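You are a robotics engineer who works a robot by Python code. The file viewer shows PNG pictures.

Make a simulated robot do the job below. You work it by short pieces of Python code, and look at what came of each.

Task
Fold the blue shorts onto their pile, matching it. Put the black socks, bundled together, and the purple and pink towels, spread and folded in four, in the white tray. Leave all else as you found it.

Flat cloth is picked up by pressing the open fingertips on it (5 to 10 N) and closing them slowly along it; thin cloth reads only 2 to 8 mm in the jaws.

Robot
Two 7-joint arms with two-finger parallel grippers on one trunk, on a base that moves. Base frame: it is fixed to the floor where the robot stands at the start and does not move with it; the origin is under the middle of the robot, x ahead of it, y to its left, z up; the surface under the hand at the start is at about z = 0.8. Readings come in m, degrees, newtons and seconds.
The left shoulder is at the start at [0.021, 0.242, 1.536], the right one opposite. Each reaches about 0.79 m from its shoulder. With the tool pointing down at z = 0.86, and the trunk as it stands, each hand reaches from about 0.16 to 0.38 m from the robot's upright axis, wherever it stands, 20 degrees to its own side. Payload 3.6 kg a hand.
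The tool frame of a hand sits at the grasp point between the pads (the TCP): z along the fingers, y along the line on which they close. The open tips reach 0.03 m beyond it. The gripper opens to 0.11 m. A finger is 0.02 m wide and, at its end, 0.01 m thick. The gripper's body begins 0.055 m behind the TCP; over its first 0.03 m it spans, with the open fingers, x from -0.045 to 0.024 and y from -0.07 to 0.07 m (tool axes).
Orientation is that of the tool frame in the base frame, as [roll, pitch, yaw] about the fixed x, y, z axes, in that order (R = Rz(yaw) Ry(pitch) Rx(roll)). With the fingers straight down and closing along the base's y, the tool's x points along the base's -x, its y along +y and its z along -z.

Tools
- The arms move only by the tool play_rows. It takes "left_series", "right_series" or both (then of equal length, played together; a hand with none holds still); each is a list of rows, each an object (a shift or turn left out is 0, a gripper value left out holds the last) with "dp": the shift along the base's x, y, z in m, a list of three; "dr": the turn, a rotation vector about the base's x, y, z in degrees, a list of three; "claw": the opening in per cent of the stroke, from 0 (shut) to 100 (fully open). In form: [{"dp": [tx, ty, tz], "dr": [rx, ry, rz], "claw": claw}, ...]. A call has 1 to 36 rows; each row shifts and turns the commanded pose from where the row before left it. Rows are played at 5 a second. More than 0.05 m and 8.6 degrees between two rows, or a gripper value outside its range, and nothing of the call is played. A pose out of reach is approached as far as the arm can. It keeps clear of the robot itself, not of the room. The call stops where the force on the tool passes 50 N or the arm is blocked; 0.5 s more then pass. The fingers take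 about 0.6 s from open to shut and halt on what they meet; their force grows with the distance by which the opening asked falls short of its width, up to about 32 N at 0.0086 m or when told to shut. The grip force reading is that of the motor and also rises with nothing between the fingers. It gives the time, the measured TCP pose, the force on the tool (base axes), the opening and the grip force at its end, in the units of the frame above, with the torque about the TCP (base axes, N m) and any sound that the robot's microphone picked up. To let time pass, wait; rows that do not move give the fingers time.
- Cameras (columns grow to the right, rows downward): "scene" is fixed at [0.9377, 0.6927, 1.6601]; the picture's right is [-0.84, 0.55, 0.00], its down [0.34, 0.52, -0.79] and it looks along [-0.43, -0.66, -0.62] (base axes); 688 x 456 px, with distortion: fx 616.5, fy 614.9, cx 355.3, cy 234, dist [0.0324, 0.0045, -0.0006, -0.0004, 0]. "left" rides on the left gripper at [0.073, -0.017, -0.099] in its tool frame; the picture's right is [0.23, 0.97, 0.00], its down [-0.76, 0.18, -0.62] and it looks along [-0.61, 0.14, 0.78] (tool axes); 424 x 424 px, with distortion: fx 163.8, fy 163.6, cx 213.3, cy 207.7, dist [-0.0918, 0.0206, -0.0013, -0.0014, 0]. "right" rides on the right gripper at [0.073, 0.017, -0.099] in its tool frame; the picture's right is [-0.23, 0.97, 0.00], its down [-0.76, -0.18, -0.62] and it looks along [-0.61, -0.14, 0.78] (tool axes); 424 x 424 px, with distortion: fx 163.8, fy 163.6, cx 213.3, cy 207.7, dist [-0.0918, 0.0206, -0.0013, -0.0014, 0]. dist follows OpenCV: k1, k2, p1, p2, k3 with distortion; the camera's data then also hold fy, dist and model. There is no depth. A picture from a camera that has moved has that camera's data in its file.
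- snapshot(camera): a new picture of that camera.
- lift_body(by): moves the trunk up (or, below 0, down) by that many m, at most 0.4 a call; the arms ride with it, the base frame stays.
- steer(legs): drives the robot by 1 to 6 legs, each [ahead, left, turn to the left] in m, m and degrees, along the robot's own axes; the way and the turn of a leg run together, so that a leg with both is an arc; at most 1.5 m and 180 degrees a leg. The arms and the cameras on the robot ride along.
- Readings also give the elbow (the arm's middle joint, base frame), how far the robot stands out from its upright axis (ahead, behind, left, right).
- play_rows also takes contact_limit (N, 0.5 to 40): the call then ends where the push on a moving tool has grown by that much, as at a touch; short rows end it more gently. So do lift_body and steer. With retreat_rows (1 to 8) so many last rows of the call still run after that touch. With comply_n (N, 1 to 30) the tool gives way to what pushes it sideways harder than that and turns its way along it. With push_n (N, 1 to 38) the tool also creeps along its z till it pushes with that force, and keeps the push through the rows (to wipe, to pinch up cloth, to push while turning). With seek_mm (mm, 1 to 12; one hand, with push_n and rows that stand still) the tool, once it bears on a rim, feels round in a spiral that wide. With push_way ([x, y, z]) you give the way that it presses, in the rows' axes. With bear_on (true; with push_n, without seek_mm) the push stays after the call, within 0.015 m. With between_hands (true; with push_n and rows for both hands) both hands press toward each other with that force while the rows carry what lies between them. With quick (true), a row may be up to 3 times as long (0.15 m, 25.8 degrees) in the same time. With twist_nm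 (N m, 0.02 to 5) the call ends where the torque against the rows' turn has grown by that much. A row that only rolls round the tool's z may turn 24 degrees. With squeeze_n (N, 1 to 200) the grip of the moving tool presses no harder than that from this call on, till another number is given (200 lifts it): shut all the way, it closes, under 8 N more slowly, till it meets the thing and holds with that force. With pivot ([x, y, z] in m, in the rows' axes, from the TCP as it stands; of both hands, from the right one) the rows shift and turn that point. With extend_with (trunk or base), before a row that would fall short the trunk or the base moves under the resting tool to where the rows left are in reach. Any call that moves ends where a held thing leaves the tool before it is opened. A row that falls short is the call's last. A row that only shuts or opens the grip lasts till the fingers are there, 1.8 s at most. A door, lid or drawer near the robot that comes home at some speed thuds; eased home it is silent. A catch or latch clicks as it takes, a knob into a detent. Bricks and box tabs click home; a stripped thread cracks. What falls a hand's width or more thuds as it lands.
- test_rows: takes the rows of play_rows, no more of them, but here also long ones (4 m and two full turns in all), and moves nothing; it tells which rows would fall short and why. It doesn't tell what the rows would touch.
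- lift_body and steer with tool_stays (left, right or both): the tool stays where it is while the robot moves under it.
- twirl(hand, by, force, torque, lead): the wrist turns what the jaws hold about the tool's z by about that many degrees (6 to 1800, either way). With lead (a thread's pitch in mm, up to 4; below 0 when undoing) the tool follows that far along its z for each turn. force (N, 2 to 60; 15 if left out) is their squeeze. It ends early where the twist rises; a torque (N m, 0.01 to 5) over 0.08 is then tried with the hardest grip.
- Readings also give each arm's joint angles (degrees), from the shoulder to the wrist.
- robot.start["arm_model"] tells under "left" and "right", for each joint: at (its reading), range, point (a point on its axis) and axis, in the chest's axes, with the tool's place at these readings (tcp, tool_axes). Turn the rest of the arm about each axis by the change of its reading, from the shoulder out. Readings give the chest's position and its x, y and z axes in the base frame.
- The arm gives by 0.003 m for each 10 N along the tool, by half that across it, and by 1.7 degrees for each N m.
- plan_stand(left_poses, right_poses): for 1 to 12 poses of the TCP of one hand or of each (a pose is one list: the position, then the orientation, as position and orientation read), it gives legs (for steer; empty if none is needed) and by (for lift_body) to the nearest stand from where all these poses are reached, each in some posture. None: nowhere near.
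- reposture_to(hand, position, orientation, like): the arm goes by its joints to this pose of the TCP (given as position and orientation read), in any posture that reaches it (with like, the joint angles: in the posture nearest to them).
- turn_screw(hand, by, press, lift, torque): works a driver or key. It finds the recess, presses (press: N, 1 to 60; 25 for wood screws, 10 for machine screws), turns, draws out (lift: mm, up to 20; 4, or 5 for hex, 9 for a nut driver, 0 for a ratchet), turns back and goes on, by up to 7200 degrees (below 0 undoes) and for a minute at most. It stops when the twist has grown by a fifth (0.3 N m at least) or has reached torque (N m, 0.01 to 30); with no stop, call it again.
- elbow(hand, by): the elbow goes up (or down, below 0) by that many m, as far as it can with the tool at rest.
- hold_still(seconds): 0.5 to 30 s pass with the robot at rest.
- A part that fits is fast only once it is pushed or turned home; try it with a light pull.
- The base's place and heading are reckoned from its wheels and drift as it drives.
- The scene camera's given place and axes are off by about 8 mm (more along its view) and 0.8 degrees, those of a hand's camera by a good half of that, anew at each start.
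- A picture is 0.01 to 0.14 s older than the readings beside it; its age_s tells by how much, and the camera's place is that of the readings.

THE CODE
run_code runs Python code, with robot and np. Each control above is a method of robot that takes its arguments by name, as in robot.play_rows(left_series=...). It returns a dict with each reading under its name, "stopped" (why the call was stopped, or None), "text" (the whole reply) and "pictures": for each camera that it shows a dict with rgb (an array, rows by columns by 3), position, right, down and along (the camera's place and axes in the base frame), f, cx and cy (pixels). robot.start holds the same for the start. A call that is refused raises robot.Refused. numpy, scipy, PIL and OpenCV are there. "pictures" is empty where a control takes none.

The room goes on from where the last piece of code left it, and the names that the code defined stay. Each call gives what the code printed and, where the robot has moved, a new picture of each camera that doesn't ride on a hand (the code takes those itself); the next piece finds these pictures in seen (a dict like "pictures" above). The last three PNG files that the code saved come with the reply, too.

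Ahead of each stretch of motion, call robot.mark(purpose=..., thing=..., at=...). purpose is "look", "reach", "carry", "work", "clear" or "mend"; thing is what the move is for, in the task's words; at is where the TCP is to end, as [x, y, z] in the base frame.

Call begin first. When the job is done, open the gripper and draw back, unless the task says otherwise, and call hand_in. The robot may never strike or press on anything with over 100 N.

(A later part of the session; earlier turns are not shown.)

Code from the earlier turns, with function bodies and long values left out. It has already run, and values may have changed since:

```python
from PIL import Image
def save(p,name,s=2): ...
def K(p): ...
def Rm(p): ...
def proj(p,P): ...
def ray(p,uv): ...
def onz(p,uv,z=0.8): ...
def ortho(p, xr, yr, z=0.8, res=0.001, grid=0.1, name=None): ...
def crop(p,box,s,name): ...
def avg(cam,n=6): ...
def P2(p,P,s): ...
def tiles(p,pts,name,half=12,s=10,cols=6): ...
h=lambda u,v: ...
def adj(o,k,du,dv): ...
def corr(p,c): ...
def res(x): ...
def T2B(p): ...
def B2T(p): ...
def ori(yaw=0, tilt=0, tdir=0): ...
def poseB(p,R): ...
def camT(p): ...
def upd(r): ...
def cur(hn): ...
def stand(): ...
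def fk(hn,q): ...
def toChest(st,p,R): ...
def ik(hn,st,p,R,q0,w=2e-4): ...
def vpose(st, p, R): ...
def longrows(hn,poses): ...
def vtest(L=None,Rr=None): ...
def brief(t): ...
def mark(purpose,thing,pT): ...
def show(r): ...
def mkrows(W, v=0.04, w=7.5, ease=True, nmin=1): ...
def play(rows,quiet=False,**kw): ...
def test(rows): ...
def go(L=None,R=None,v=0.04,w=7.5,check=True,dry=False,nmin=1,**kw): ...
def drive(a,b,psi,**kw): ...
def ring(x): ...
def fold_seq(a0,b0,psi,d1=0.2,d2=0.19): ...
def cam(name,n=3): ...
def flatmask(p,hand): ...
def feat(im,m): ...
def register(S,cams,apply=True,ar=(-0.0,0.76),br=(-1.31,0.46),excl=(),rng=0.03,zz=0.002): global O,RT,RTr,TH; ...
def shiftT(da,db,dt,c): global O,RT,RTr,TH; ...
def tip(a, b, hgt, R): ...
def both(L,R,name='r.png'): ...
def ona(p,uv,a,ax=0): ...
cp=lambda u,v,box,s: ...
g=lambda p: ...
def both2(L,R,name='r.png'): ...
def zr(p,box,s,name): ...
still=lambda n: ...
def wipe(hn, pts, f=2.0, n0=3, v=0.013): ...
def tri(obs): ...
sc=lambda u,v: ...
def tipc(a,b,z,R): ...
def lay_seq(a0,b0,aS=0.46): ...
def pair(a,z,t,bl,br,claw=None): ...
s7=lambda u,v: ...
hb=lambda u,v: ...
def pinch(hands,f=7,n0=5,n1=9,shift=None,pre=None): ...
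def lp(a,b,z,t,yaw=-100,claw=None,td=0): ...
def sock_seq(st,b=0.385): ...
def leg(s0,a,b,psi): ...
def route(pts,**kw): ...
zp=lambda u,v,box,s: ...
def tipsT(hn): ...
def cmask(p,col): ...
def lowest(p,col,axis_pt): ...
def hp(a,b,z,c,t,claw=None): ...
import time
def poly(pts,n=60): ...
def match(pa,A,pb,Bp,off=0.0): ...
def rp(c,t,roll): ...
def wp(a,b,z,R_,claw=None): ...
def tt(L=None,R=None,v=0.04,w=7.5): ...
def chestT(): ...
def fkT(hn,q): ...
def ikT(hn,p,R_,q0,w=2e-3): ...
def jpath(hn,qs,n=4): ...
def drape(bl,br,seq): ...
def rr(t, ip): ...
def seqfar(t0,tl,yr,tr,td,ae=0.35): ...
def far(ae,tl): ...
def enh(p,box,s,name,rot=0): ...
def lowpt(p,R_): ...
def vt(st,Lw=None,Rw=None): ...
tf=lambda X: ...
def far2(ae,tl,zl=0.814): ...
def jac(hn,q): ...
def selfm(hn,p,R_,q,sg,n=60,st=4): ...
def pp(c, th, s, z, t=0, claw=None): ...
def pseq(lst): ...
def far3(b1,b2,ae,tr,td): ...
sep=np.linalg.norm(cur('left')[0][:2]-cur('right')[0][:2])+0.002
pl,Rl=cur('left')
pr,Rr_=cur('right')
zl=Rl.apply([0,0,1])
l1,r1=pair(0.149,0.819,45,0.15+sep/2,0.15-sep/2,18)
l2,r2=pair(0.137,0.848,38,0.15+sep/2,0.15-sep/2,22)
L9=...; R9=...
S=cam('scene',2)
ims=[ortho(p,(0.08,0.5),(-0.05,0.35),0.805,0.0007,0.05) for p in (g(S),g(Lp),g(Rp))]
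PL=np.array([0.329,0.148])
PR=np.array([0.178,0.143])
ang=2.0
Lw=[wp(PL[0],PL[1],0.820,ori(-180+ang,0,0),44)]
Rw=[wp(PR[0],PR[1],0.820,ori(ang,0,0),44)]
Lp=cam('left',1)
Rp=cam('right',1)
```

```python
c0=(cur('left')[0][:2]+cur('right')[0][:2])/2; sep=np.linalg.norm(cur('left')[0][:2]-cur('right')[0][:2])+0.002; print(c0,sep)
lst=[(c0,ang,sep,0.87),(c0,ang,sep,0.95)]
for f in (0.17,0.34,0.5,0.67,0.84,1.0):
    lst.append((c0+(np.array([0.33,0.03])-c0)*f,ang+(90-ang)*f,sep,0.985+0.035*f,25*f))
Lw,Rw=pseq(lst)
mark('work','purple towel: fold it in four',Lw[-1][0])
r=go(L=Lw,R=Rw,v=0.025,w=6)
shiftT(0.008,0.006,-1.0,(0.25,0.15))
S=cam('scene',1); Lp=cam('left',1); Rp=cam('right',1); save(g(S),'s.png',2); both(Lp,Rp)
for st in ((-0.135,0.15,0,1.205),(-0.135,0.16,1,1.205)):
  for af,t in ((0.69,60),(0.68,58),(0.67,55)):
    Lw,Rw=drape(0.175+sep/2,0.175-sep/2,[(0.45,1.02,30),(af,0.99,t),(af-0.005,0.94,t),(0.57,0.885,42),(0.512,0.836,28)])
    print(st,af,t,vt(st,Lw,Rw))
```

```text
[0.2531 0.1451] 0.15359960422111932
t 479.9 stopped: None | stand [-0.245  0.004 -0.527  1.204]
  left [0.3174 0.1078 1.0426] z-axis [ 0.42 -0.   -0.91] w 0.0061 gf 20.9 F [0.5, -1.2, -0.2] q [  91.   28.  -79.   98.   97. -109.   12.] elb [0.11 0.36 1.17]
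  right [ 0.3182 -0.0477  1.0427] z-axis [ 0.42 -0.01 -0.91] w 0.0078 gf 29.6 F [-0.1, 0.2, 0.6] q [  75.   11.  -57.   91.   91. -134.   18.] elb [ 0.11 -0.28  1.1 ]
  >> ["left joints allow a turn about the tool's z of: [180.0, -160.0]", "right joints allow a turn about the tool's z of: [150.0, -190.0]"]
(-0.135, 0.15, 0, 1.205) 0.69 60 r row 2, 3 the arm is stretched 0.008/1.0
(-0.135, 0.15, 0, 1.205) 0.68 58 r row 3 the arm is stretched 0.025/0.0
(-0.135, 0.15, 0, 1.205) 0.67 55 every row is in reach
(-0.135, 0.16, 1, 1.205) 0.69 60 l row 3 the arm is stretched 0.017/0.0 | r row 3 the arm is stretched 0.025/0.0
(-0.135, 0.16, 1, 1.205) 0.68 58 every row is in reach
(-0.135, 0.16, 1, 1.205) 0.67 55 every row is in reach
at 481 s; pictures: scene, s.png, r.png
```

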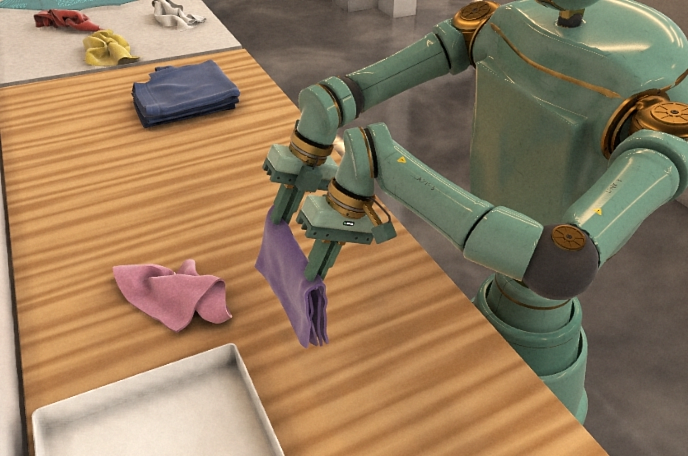

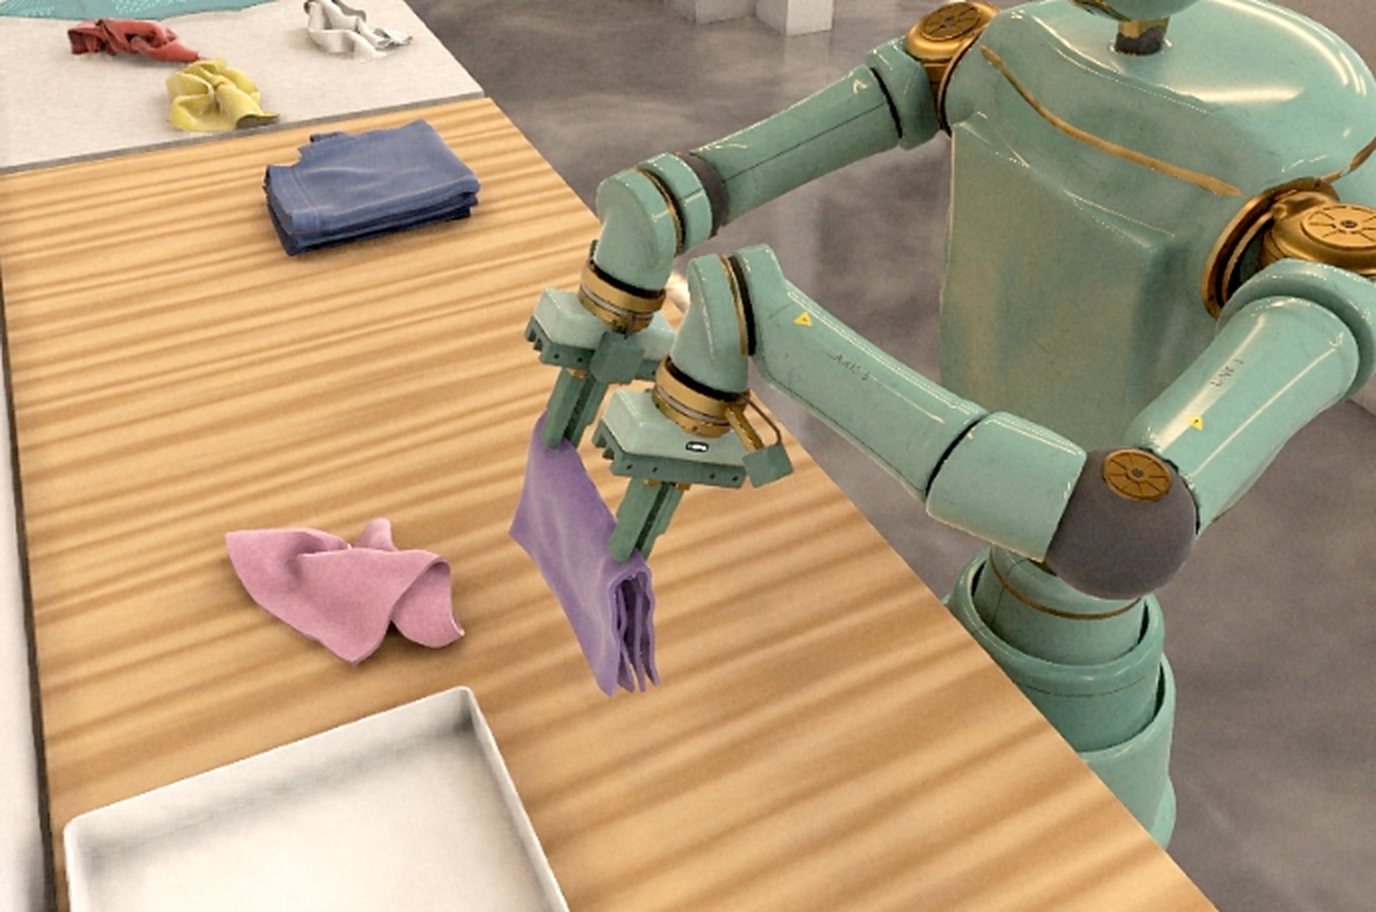

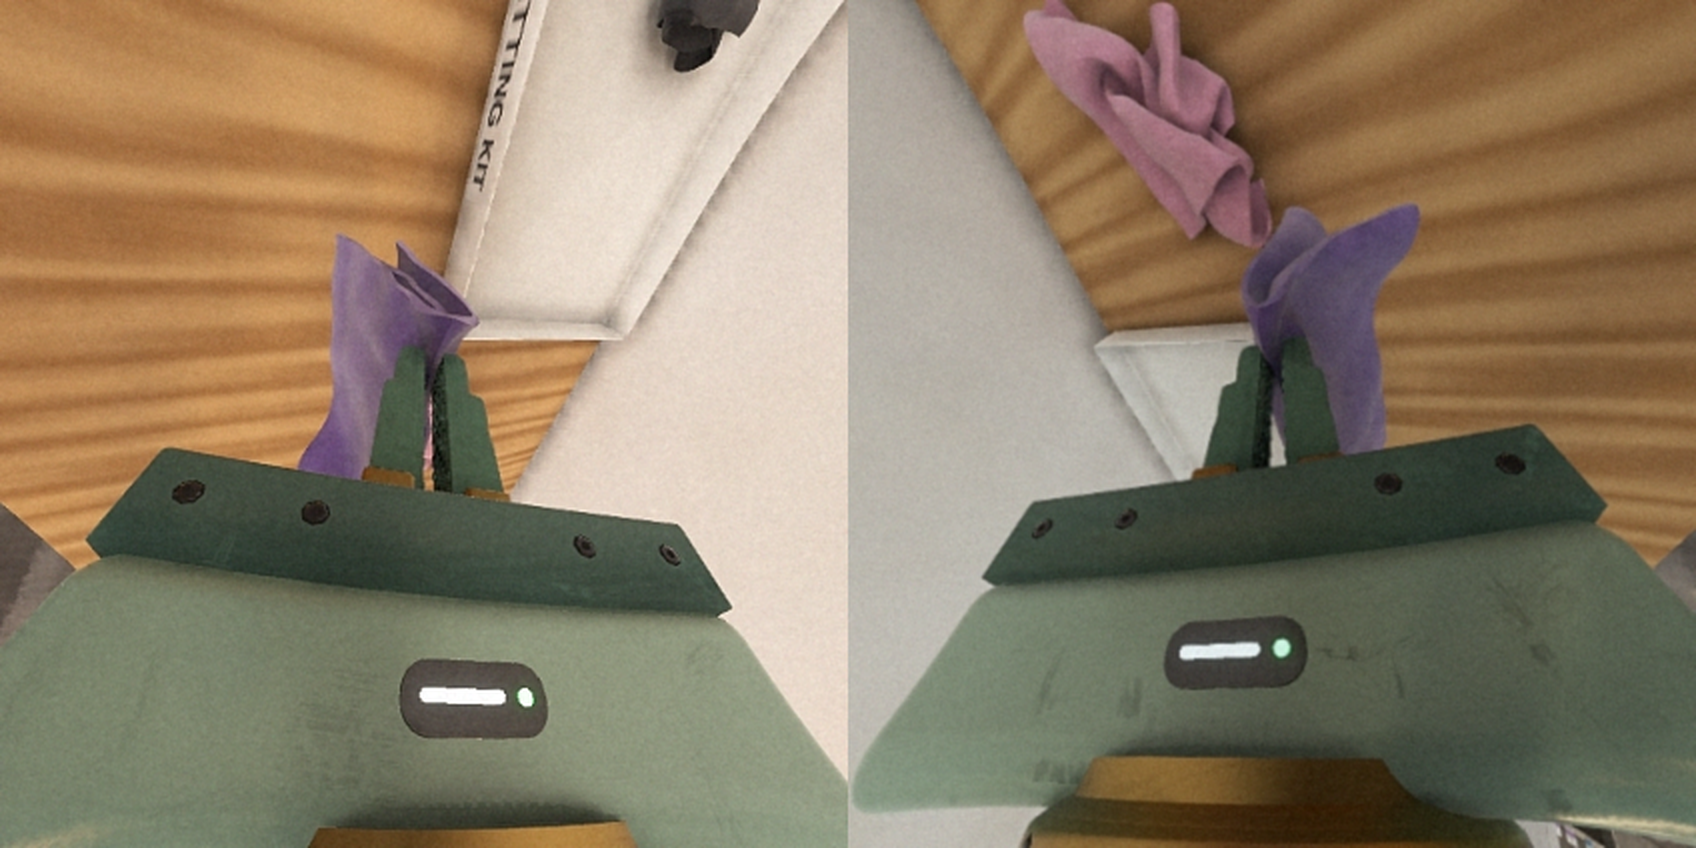

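```python
mark('carry','purple towel to the white tray',tipc(0.512,0.25,0.836,ori(-90,28,0)))
r=drive(-0.132,0.16,0.5)
Lp=cam('left',2); Rp=cam('right',2); S=cam('scene',1)
ims=[ortho(g(p),(0.40,0.82),(-0.05,0.52),0.846,0.001,0.05) for p in (Lp,Rp,S)]; Image.fromarray(np.hstack(ims)).save('o.png')
```

```text
t 483.6 stopped: None | stand [-0.136  0.156  0.073  1.204]
  left [0.4275 0.2706 1.0429] z-axis [ 0.42  0.   -0.91] w 0.0061 gf 20.9 F [0.3, -0.8, -0.1] q [  91.   28.  -79.   98.   97. -109.   12.] elb [0.21 0.52 1.17]
  right [0.4305 0.1155 1.0437] z-axis [ 0.42  0.01 -0.91] w 0.0075 gf 29.6 F [-0.4, -0.5, 0.8] q [  75.   11.  -56.   91.   91. -134.   18.] elb [ 0.23 -0.12  1.1 ]
at 484 s; pictures: scene, o.png
```

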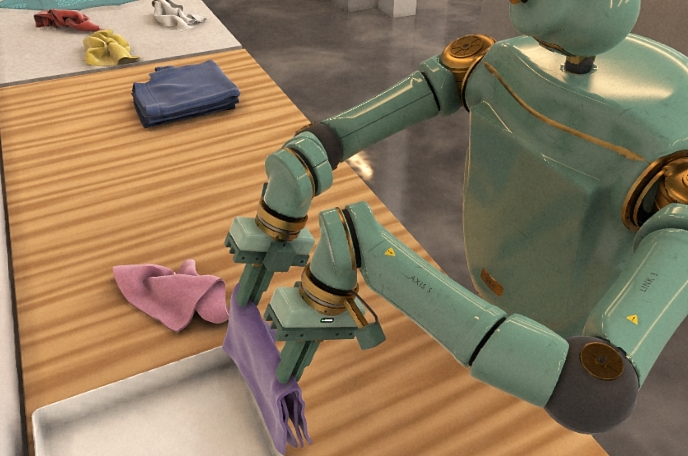

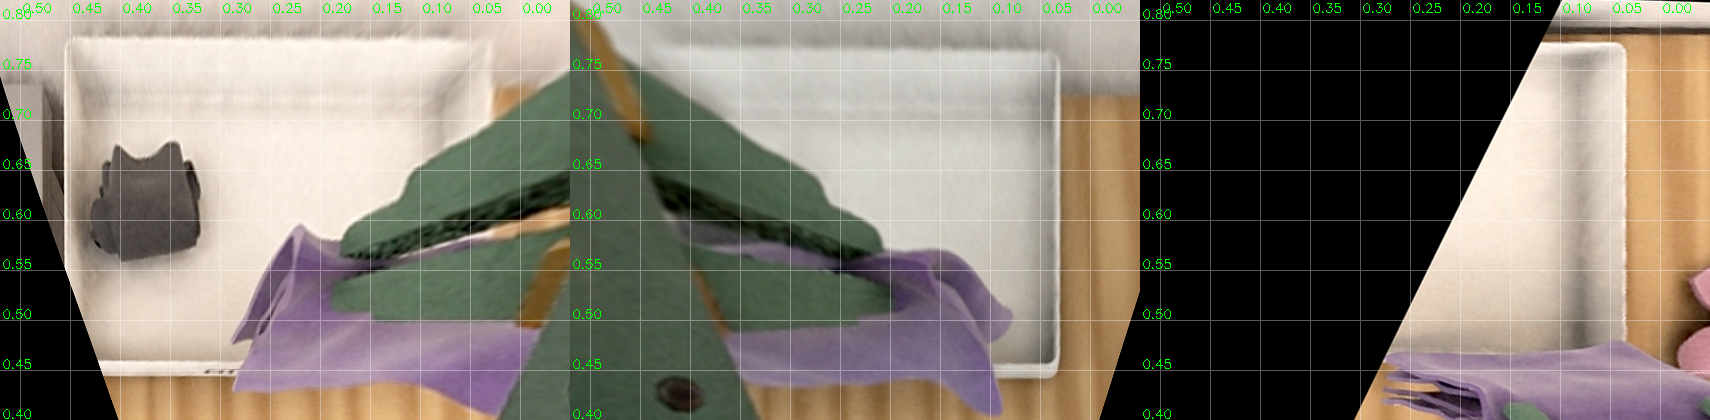

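```python
bc=0.18
def trayseq(af,t,bc,sep,zl=0.938,ze=0.836,ae=0.512):
    return drape(bc+sep/2,bc-sep/2,[(0.57,1.02,42),(af,0.985,t),(af-0.003,zl,t),(0.625,zl-0.02,t-6),(0.565,ze+0.048,42),(ae,ze,28)])
for af,t in ((0.69,62),(0.685,62),(0.68,60),(0.675,58),(0.67,55)):
    Lw,Rw=trayseq(af,t,bc,sep); tx=tt(L=Lw,R=Rw,v=0.025); print(af,t,brief(tx))
    if 'every row' in tx: break
r=go(L=Lw[:2],R=Rw[:2],v=0.025,w=5)
time.sleep(0.4)
S=cam('scene',1); Lp=cam('left',1); Rp=cam('right',1); save(g(S),'s.png',2); both(Lp,Rp)
```

```text
0.69 62 r row 12 the arm is stretched 0.029/0.0
0.685 62 r row 12 the arm is stretched 0.016/0.0
0.68 60 every row is in reach
t 489.4 stopped: None | stand [-0.136  0.156  0.073  1.204]
  left [0.6541 0.2571 0.9997] z-axis [ 0.86  0.   -0.5 ] w 0.0049 gf 32.5 F [0.7, -0.2, 0.0] q [ 84.   3. -80.  38.  39. -47. -19.] elb [0.24 0.39 1.13]
  right [0.6548 0.1037 0.9999] z-axis [ 0.87 -0.   -0.5 ] w 0.0072 gf 27.7 F [-0.8, -1.1, 1.3] q [ 82.  -6. -67.  28.  28. -47. -23.] elb [ 0.23 -0.02  1.13]
  >> ["left joints allow a turn about the tool's z of: [170.0, -240.0]", "right joints allow a turn about the tool's z of: [220.0, -160.0]"]
at 490 s; pictures: scene, s.png, r.png
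```

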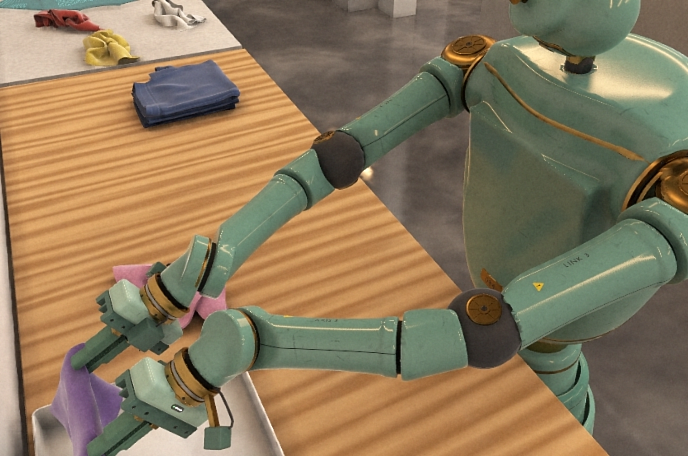

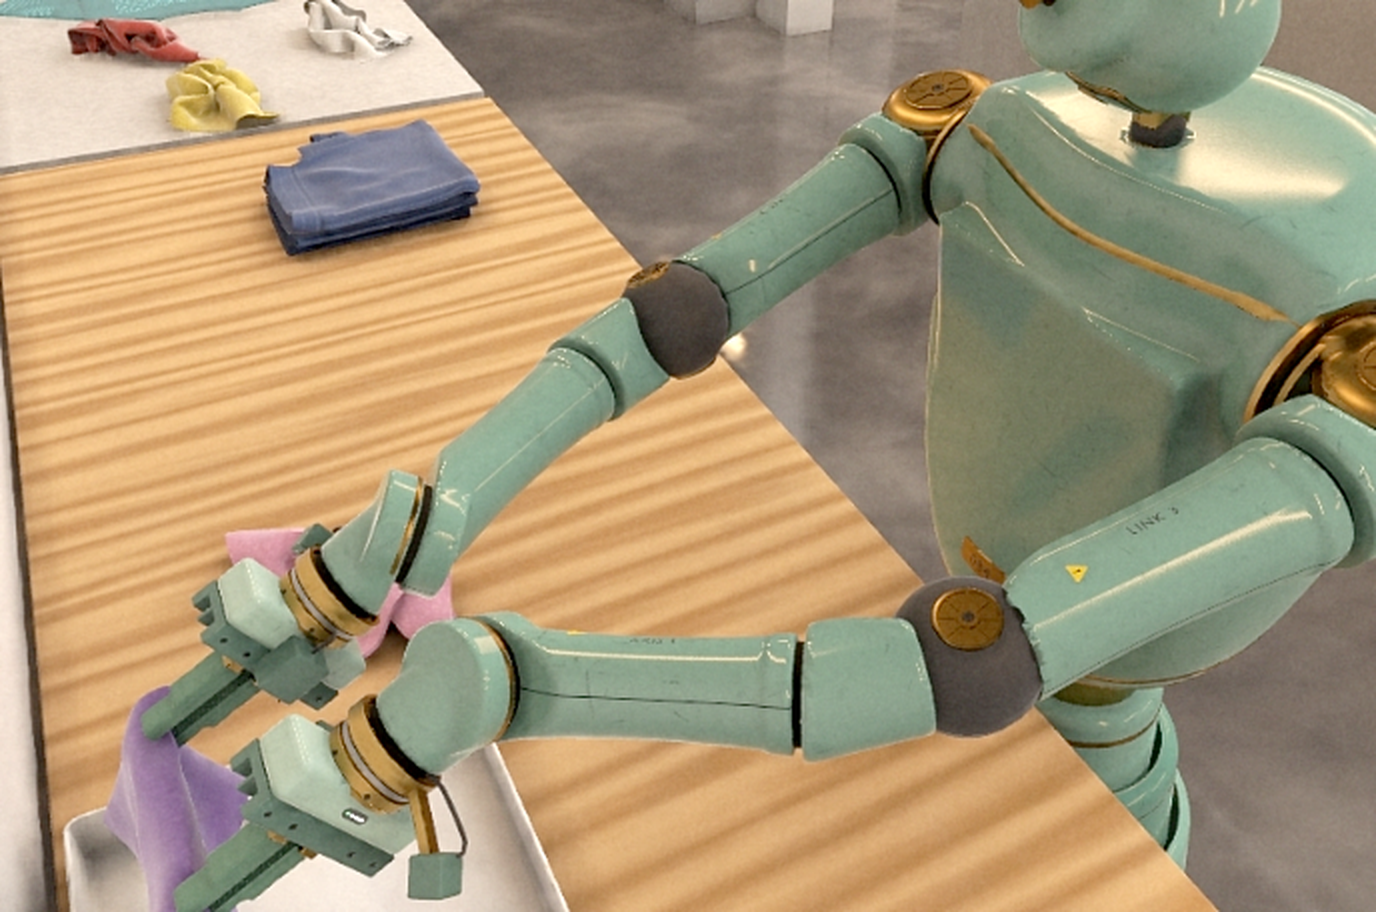

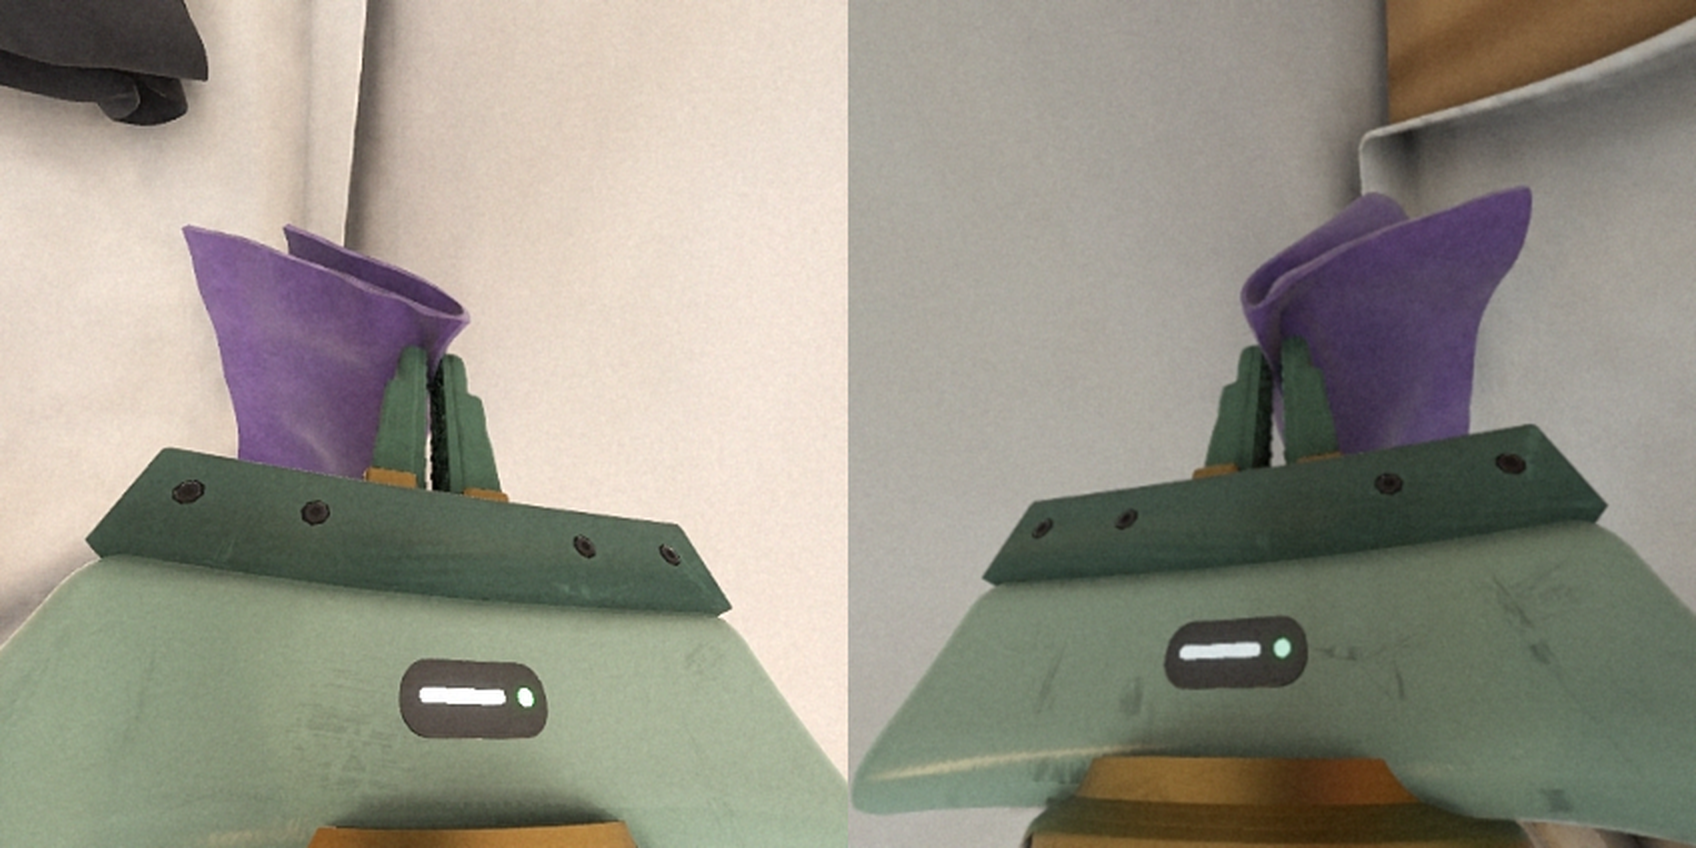

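```python
def onb(p,uv,b):
    d=ray(p,[uv])[0]; return (p['position']+d*(b-p['position'][1])/d[1]).round(3)
for b in (0.283,0.293): print('left near',onb(Lp,h(183,227),b),'left far',onb(Lp,h(286,226),b))
for b in (0.063,0.073): print('right near',onb(Rp,h(1531-848,187),b),'right far',onb(Rp,h(1370-848,195),b))
print(tri([(S,h(106,820)),(Rp,h(1368-848,195))]), Rp['position'])
tl_,tr_=np.mean(tipsT('left'),0),np.mean(tipsT('right'),0)
for nm,p,uv,t_ in (('LN',Lp,h(183,227),tl_),('LF',Lp,h(286,226),tl_),('RN',Rp,h(1531-848,187),tr_),('RF',Rp,h(1370-848,195),tr_)):
    d=ray(p,[uv])[0]; ss=np.linspace(0.12,0.35,200); X=p['position']+ss[:,None]*d; i=np.argmin(abs(np.linalg.norm(X-t_,axis=1)-0.14)); print(nm,X[i].round(3))
crop(g(Lp),(80,100,250,230),7,'l.png')
```

```text
left near [0.655 0.283 0.849] left far [0.715 0.283 0.853]
left near [0.635 0.293 0.888] left far [0.681 0.293 0.892]
right near [0.646 0.063 0.866] right far [0.745 0.063 0.865]
right near [0.676 0.073 0.807] right far [0.809 0.073 0.805]
(array([0.7456, 0.0634, 0.8644]), [0.0011, 0.0011]) [0.5599 0.0342 1.035 ]
LN [0.655 0.283 0.849]
LF [0.716 0.283 0.852]
RN [0.652 0.065 0.854]
RF [0.743 0.063 0.866]
at 490 s; pictures: l.png
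```

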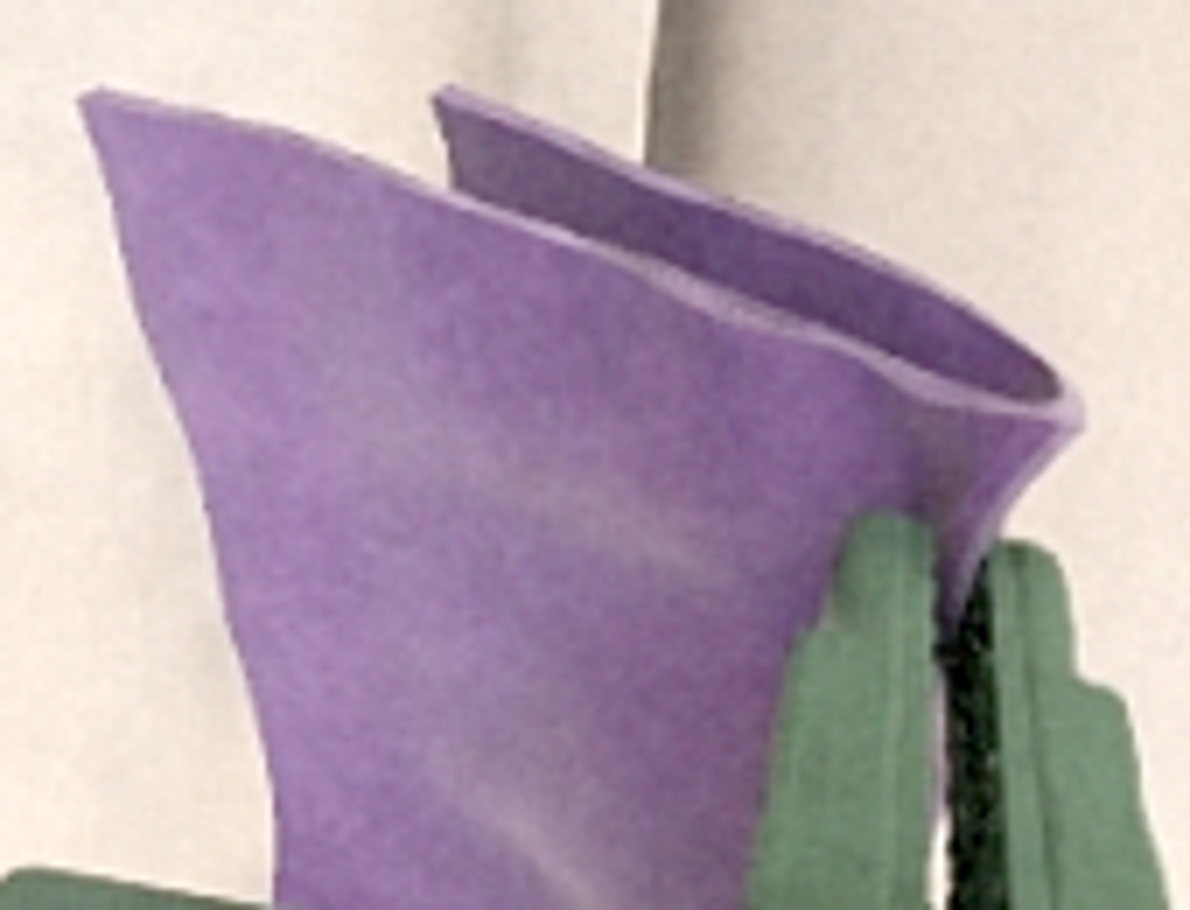

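```python
import inspect
print(stand(), tipsT('left'), tipsT('right'), sep, bc, len(Lw), len(Rw))
```

```text
(np.float64(-0.1361618997832606), np.float64(0.1563514915775416), np.float64(0.07334366117610003), 1.2038) [array([0.6762, 0.2572, 0.9781]), array([0.6838, 0.2572, 0.991 ])] [array([0.685 , 0.1037, 0.9923]), array([0.6764, 0.1036, 0.9775])] 0.15359960422111932 0.18 6 6
at 490 s; pictures: none, as the robot has not moved
```

```python
S=cam('scene'); L=cam('left'); R=cam('right')
Image.fromarray(S['rgb']).resize((1376,912),Image.LANCZOS).save('s.png'); both(L,R)
```

```text
at 493 s; pictures: s.png, r.png
```

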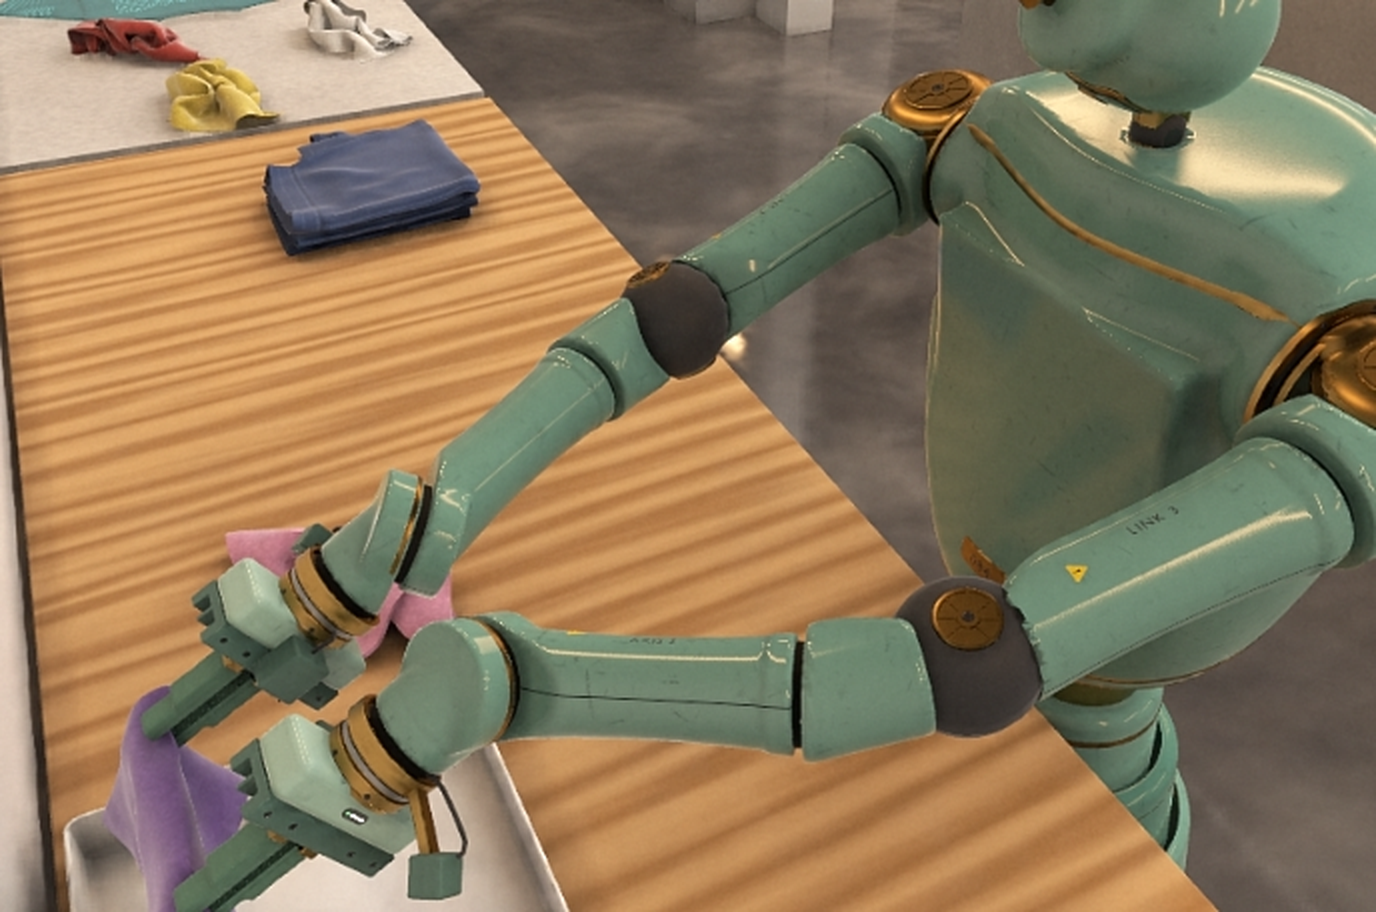

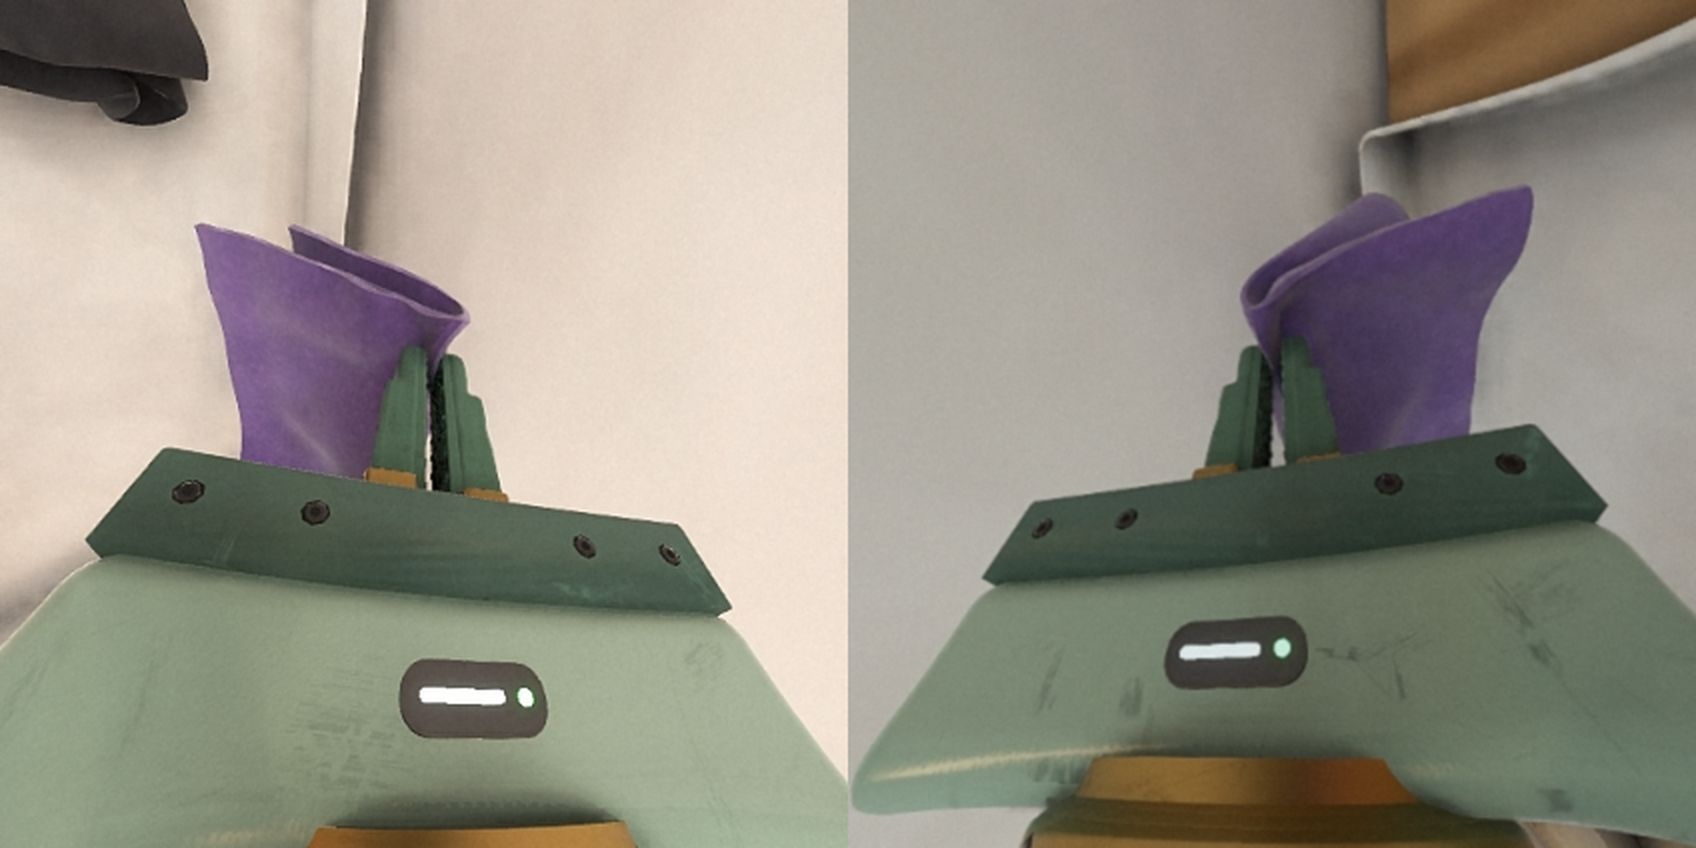

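```python
Lw,Rw=drape(bc+sep/2,bc-sep/2,[(0.679,0.934,60),(0.645,0.930,56),(0.605,0.918,50),(0.555,0.882,40),(0.507,0.836,28)])
mark('carry','purple towel',Lw[-1][0])
r=go(L=Lw,R=Rw,v=0.025,w=5)
S=cam('scene'); L=cam('left'); R=cam('right')
both(L,R)
Image.fromarray(np.hstack([ortho(L,(0.42,0.82),(0.0,0.48),0.81,0.0007,0.05),ortho(R,(0.42,0.82),(0.0,0.48),0.81,0.0007,0.05)])).save('o.png')
```

```text
t 495.5 stopped: None | stand [-0.136  0.156  0.073  1.204]
  left [0.4928 0.2569 0.862 ] z-axis [ 0.47 -0.   -0.88] w 0.0041 gf 31.7 F [0.5, -0.3, 0.3] q [ 71.  18. -79.  71.  65. -80.  -9.] elb [0.21 0.47 1.07]
  right [0.4925 0.1029 0.8618] z-axis [ 0.47  0.   -0.88] w 0.0067 gf 27.5 F [-0.1, -0.9, 0.7] q [ 64.   9. -66.  67.  56. -88. -11.] elb [ 0.2  -0.11  1.04]
  >> ["left joints allow a turn about the tool's z of: [170.0, -220.0]", "right joints allow a turn about the tool's z of: [210.0, -170.0]"]
at 496 s; pictures: scene, r.png, o.png
```

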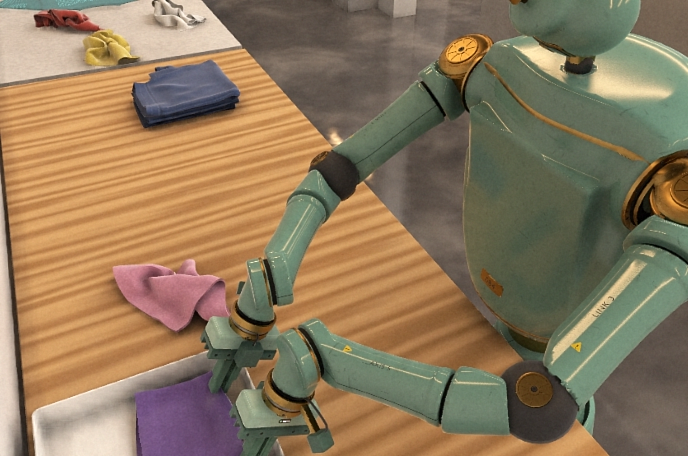

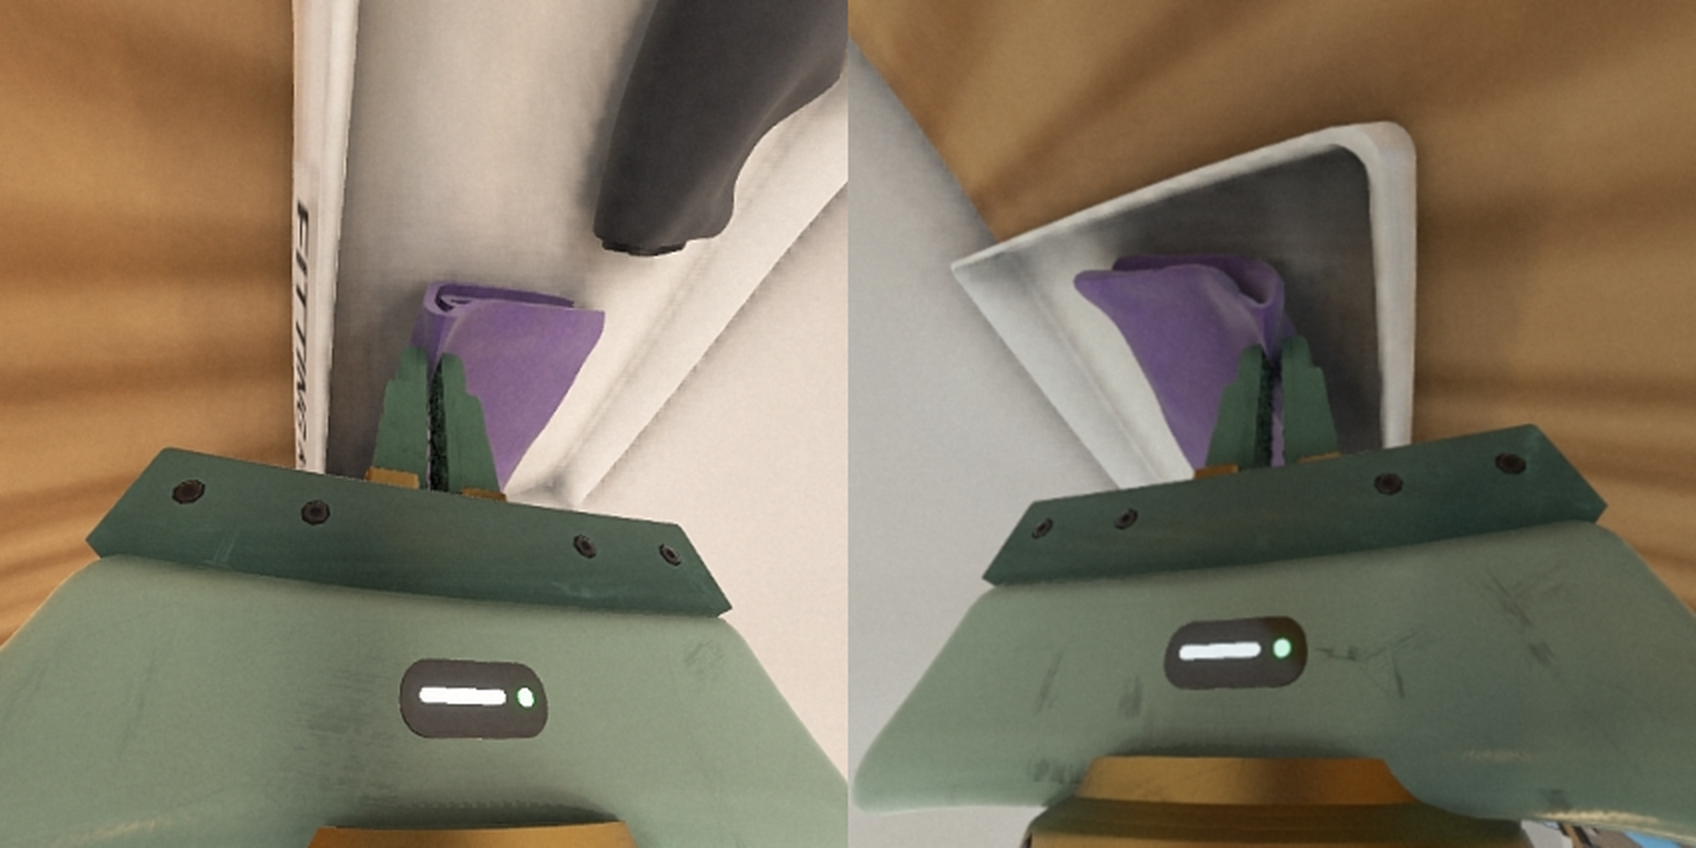

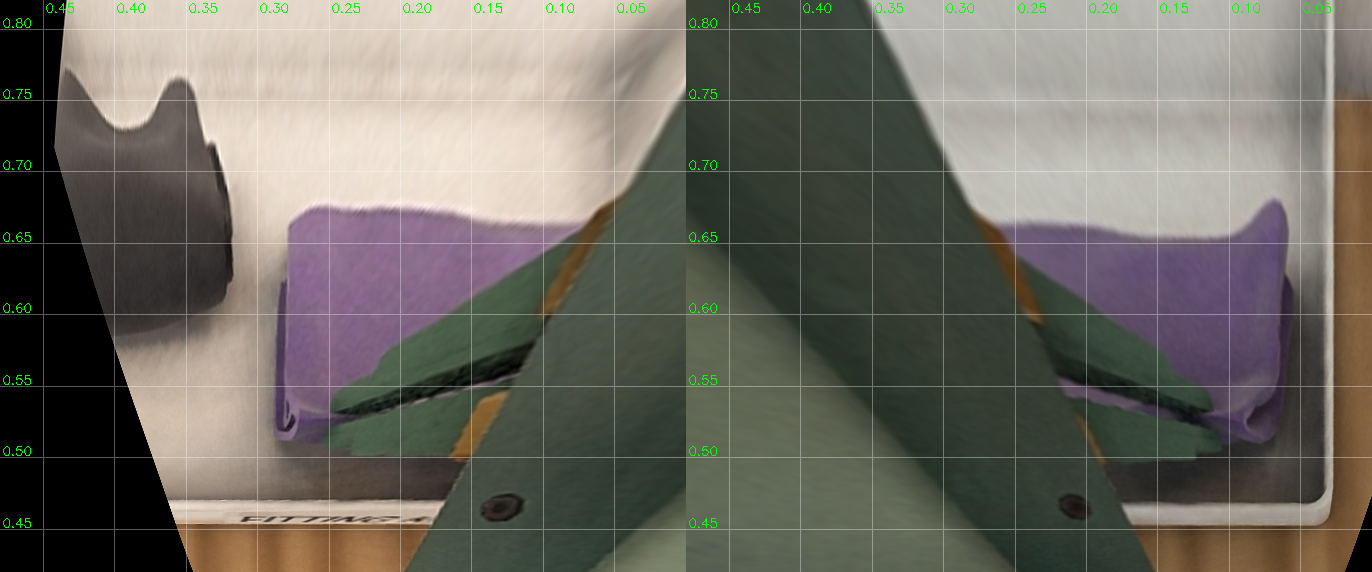

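```python
crop(g(L),(190,120,320,230),8,'a.png'); crop(g(R),(100,110,230,220),8,'b.png'); crop(g(S),(100,350,300,456),6,'c.png')
print(L['position'],R['position'])
```

```text
[0.4307 0.3301 0.9397] [0.4308 0.0333 0.9414]
at 496 s; pictures: a.png, b.png, c.png
```

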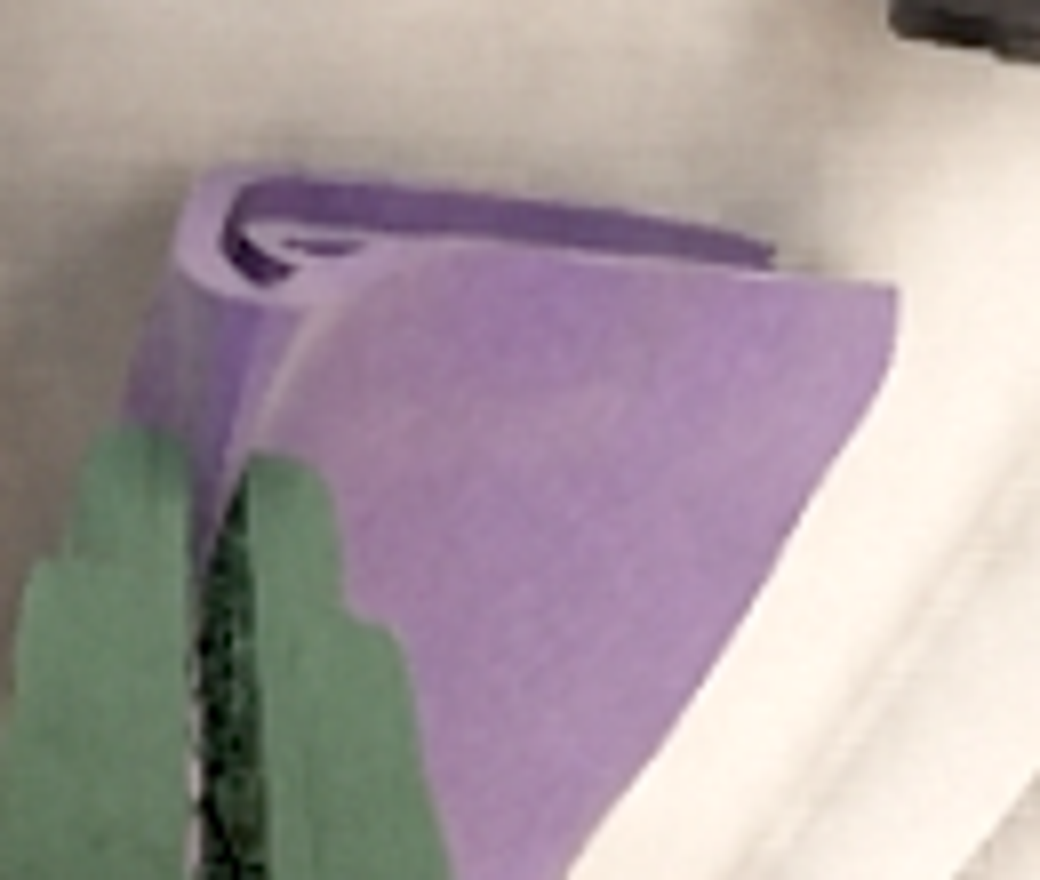

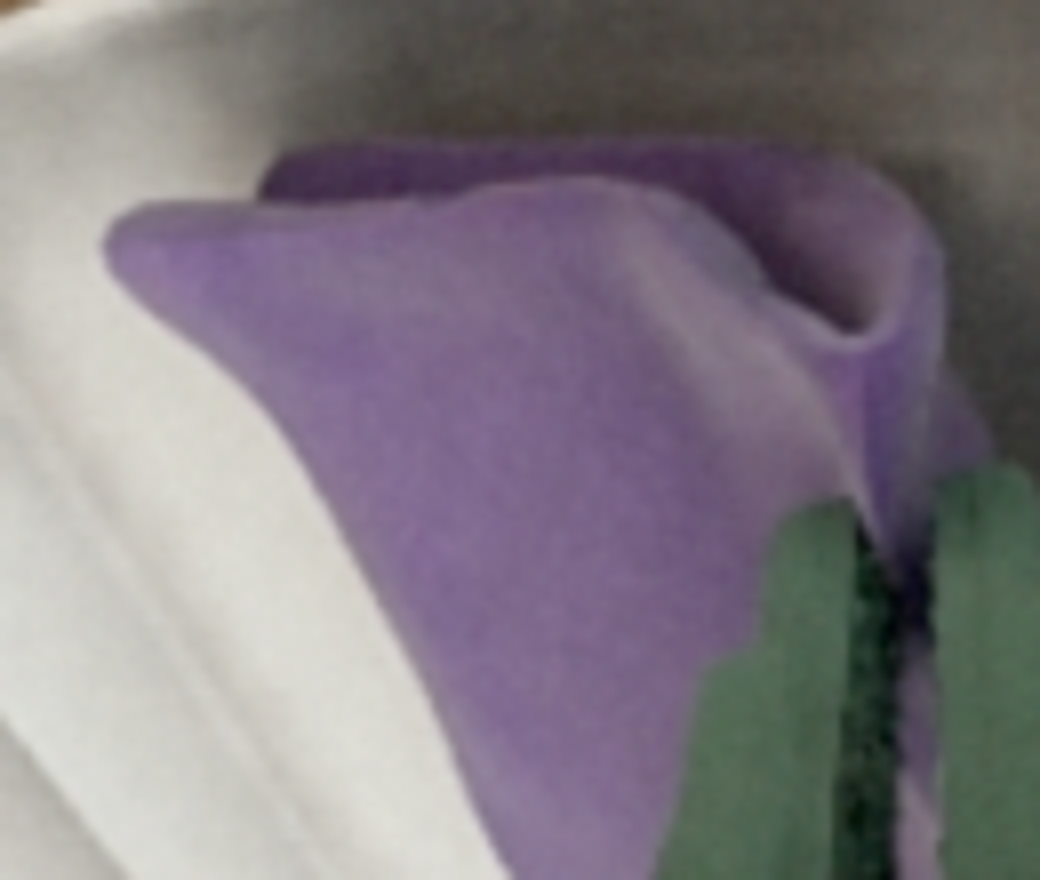

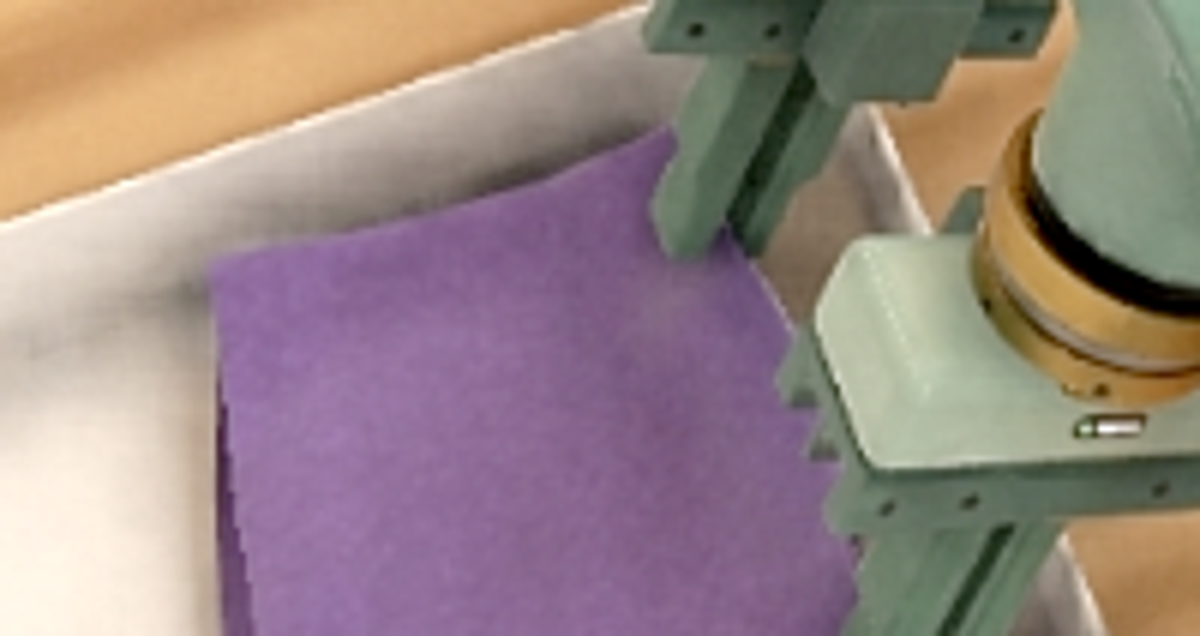

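```python
print('L bottom',onz(L,[(190+775/8,120+250/8)],0.804).round(3),'top',[onz(L,[(190+897/8,120+290/8)],z).round(3) for z in (0.806,0.812,0.818)])
print('R bottom',onz(R,[(100+260/8,110+195/8)],0.805).round(3),'top',[onz(R,[(100+105/8,110+245/8)],z).round(3) for z in (0.812,0.82,0.826)])
print(tri([(R,(100+108/8,110+245/8)),(S,(100+210/6,350+262/6))]))
print(onz(S,[(100+210/6,350+262/6),(100+222/6,350+630/6),(100+255/6,350+630/6)],0.812).round(3))
```

```text
L bottom [[0.633 0.28  0.804]] top [array([[0.672, 0.275, 0.806]]), array([[0.661, 0.278, 0.812]]), array([[0.65 , 0.28 , 0.818]])]
R bottom [[0.634 0.062 0.805]] top [array([[0.673, 0.064, 0.812]]), array([[0.658, 0.062, 0.82 ]]), array([[0.647, 0.061, 0.826]])]
(array([0.6317, 0.06  , 0.8326]), [0.0013, 0.0013])
[[0.632 0.044 0.812]
 [0.65  0.159 0.812]
 [0.643 0.163 0.812]]
at 496 s; pictures: none, as the robot has not moved
```

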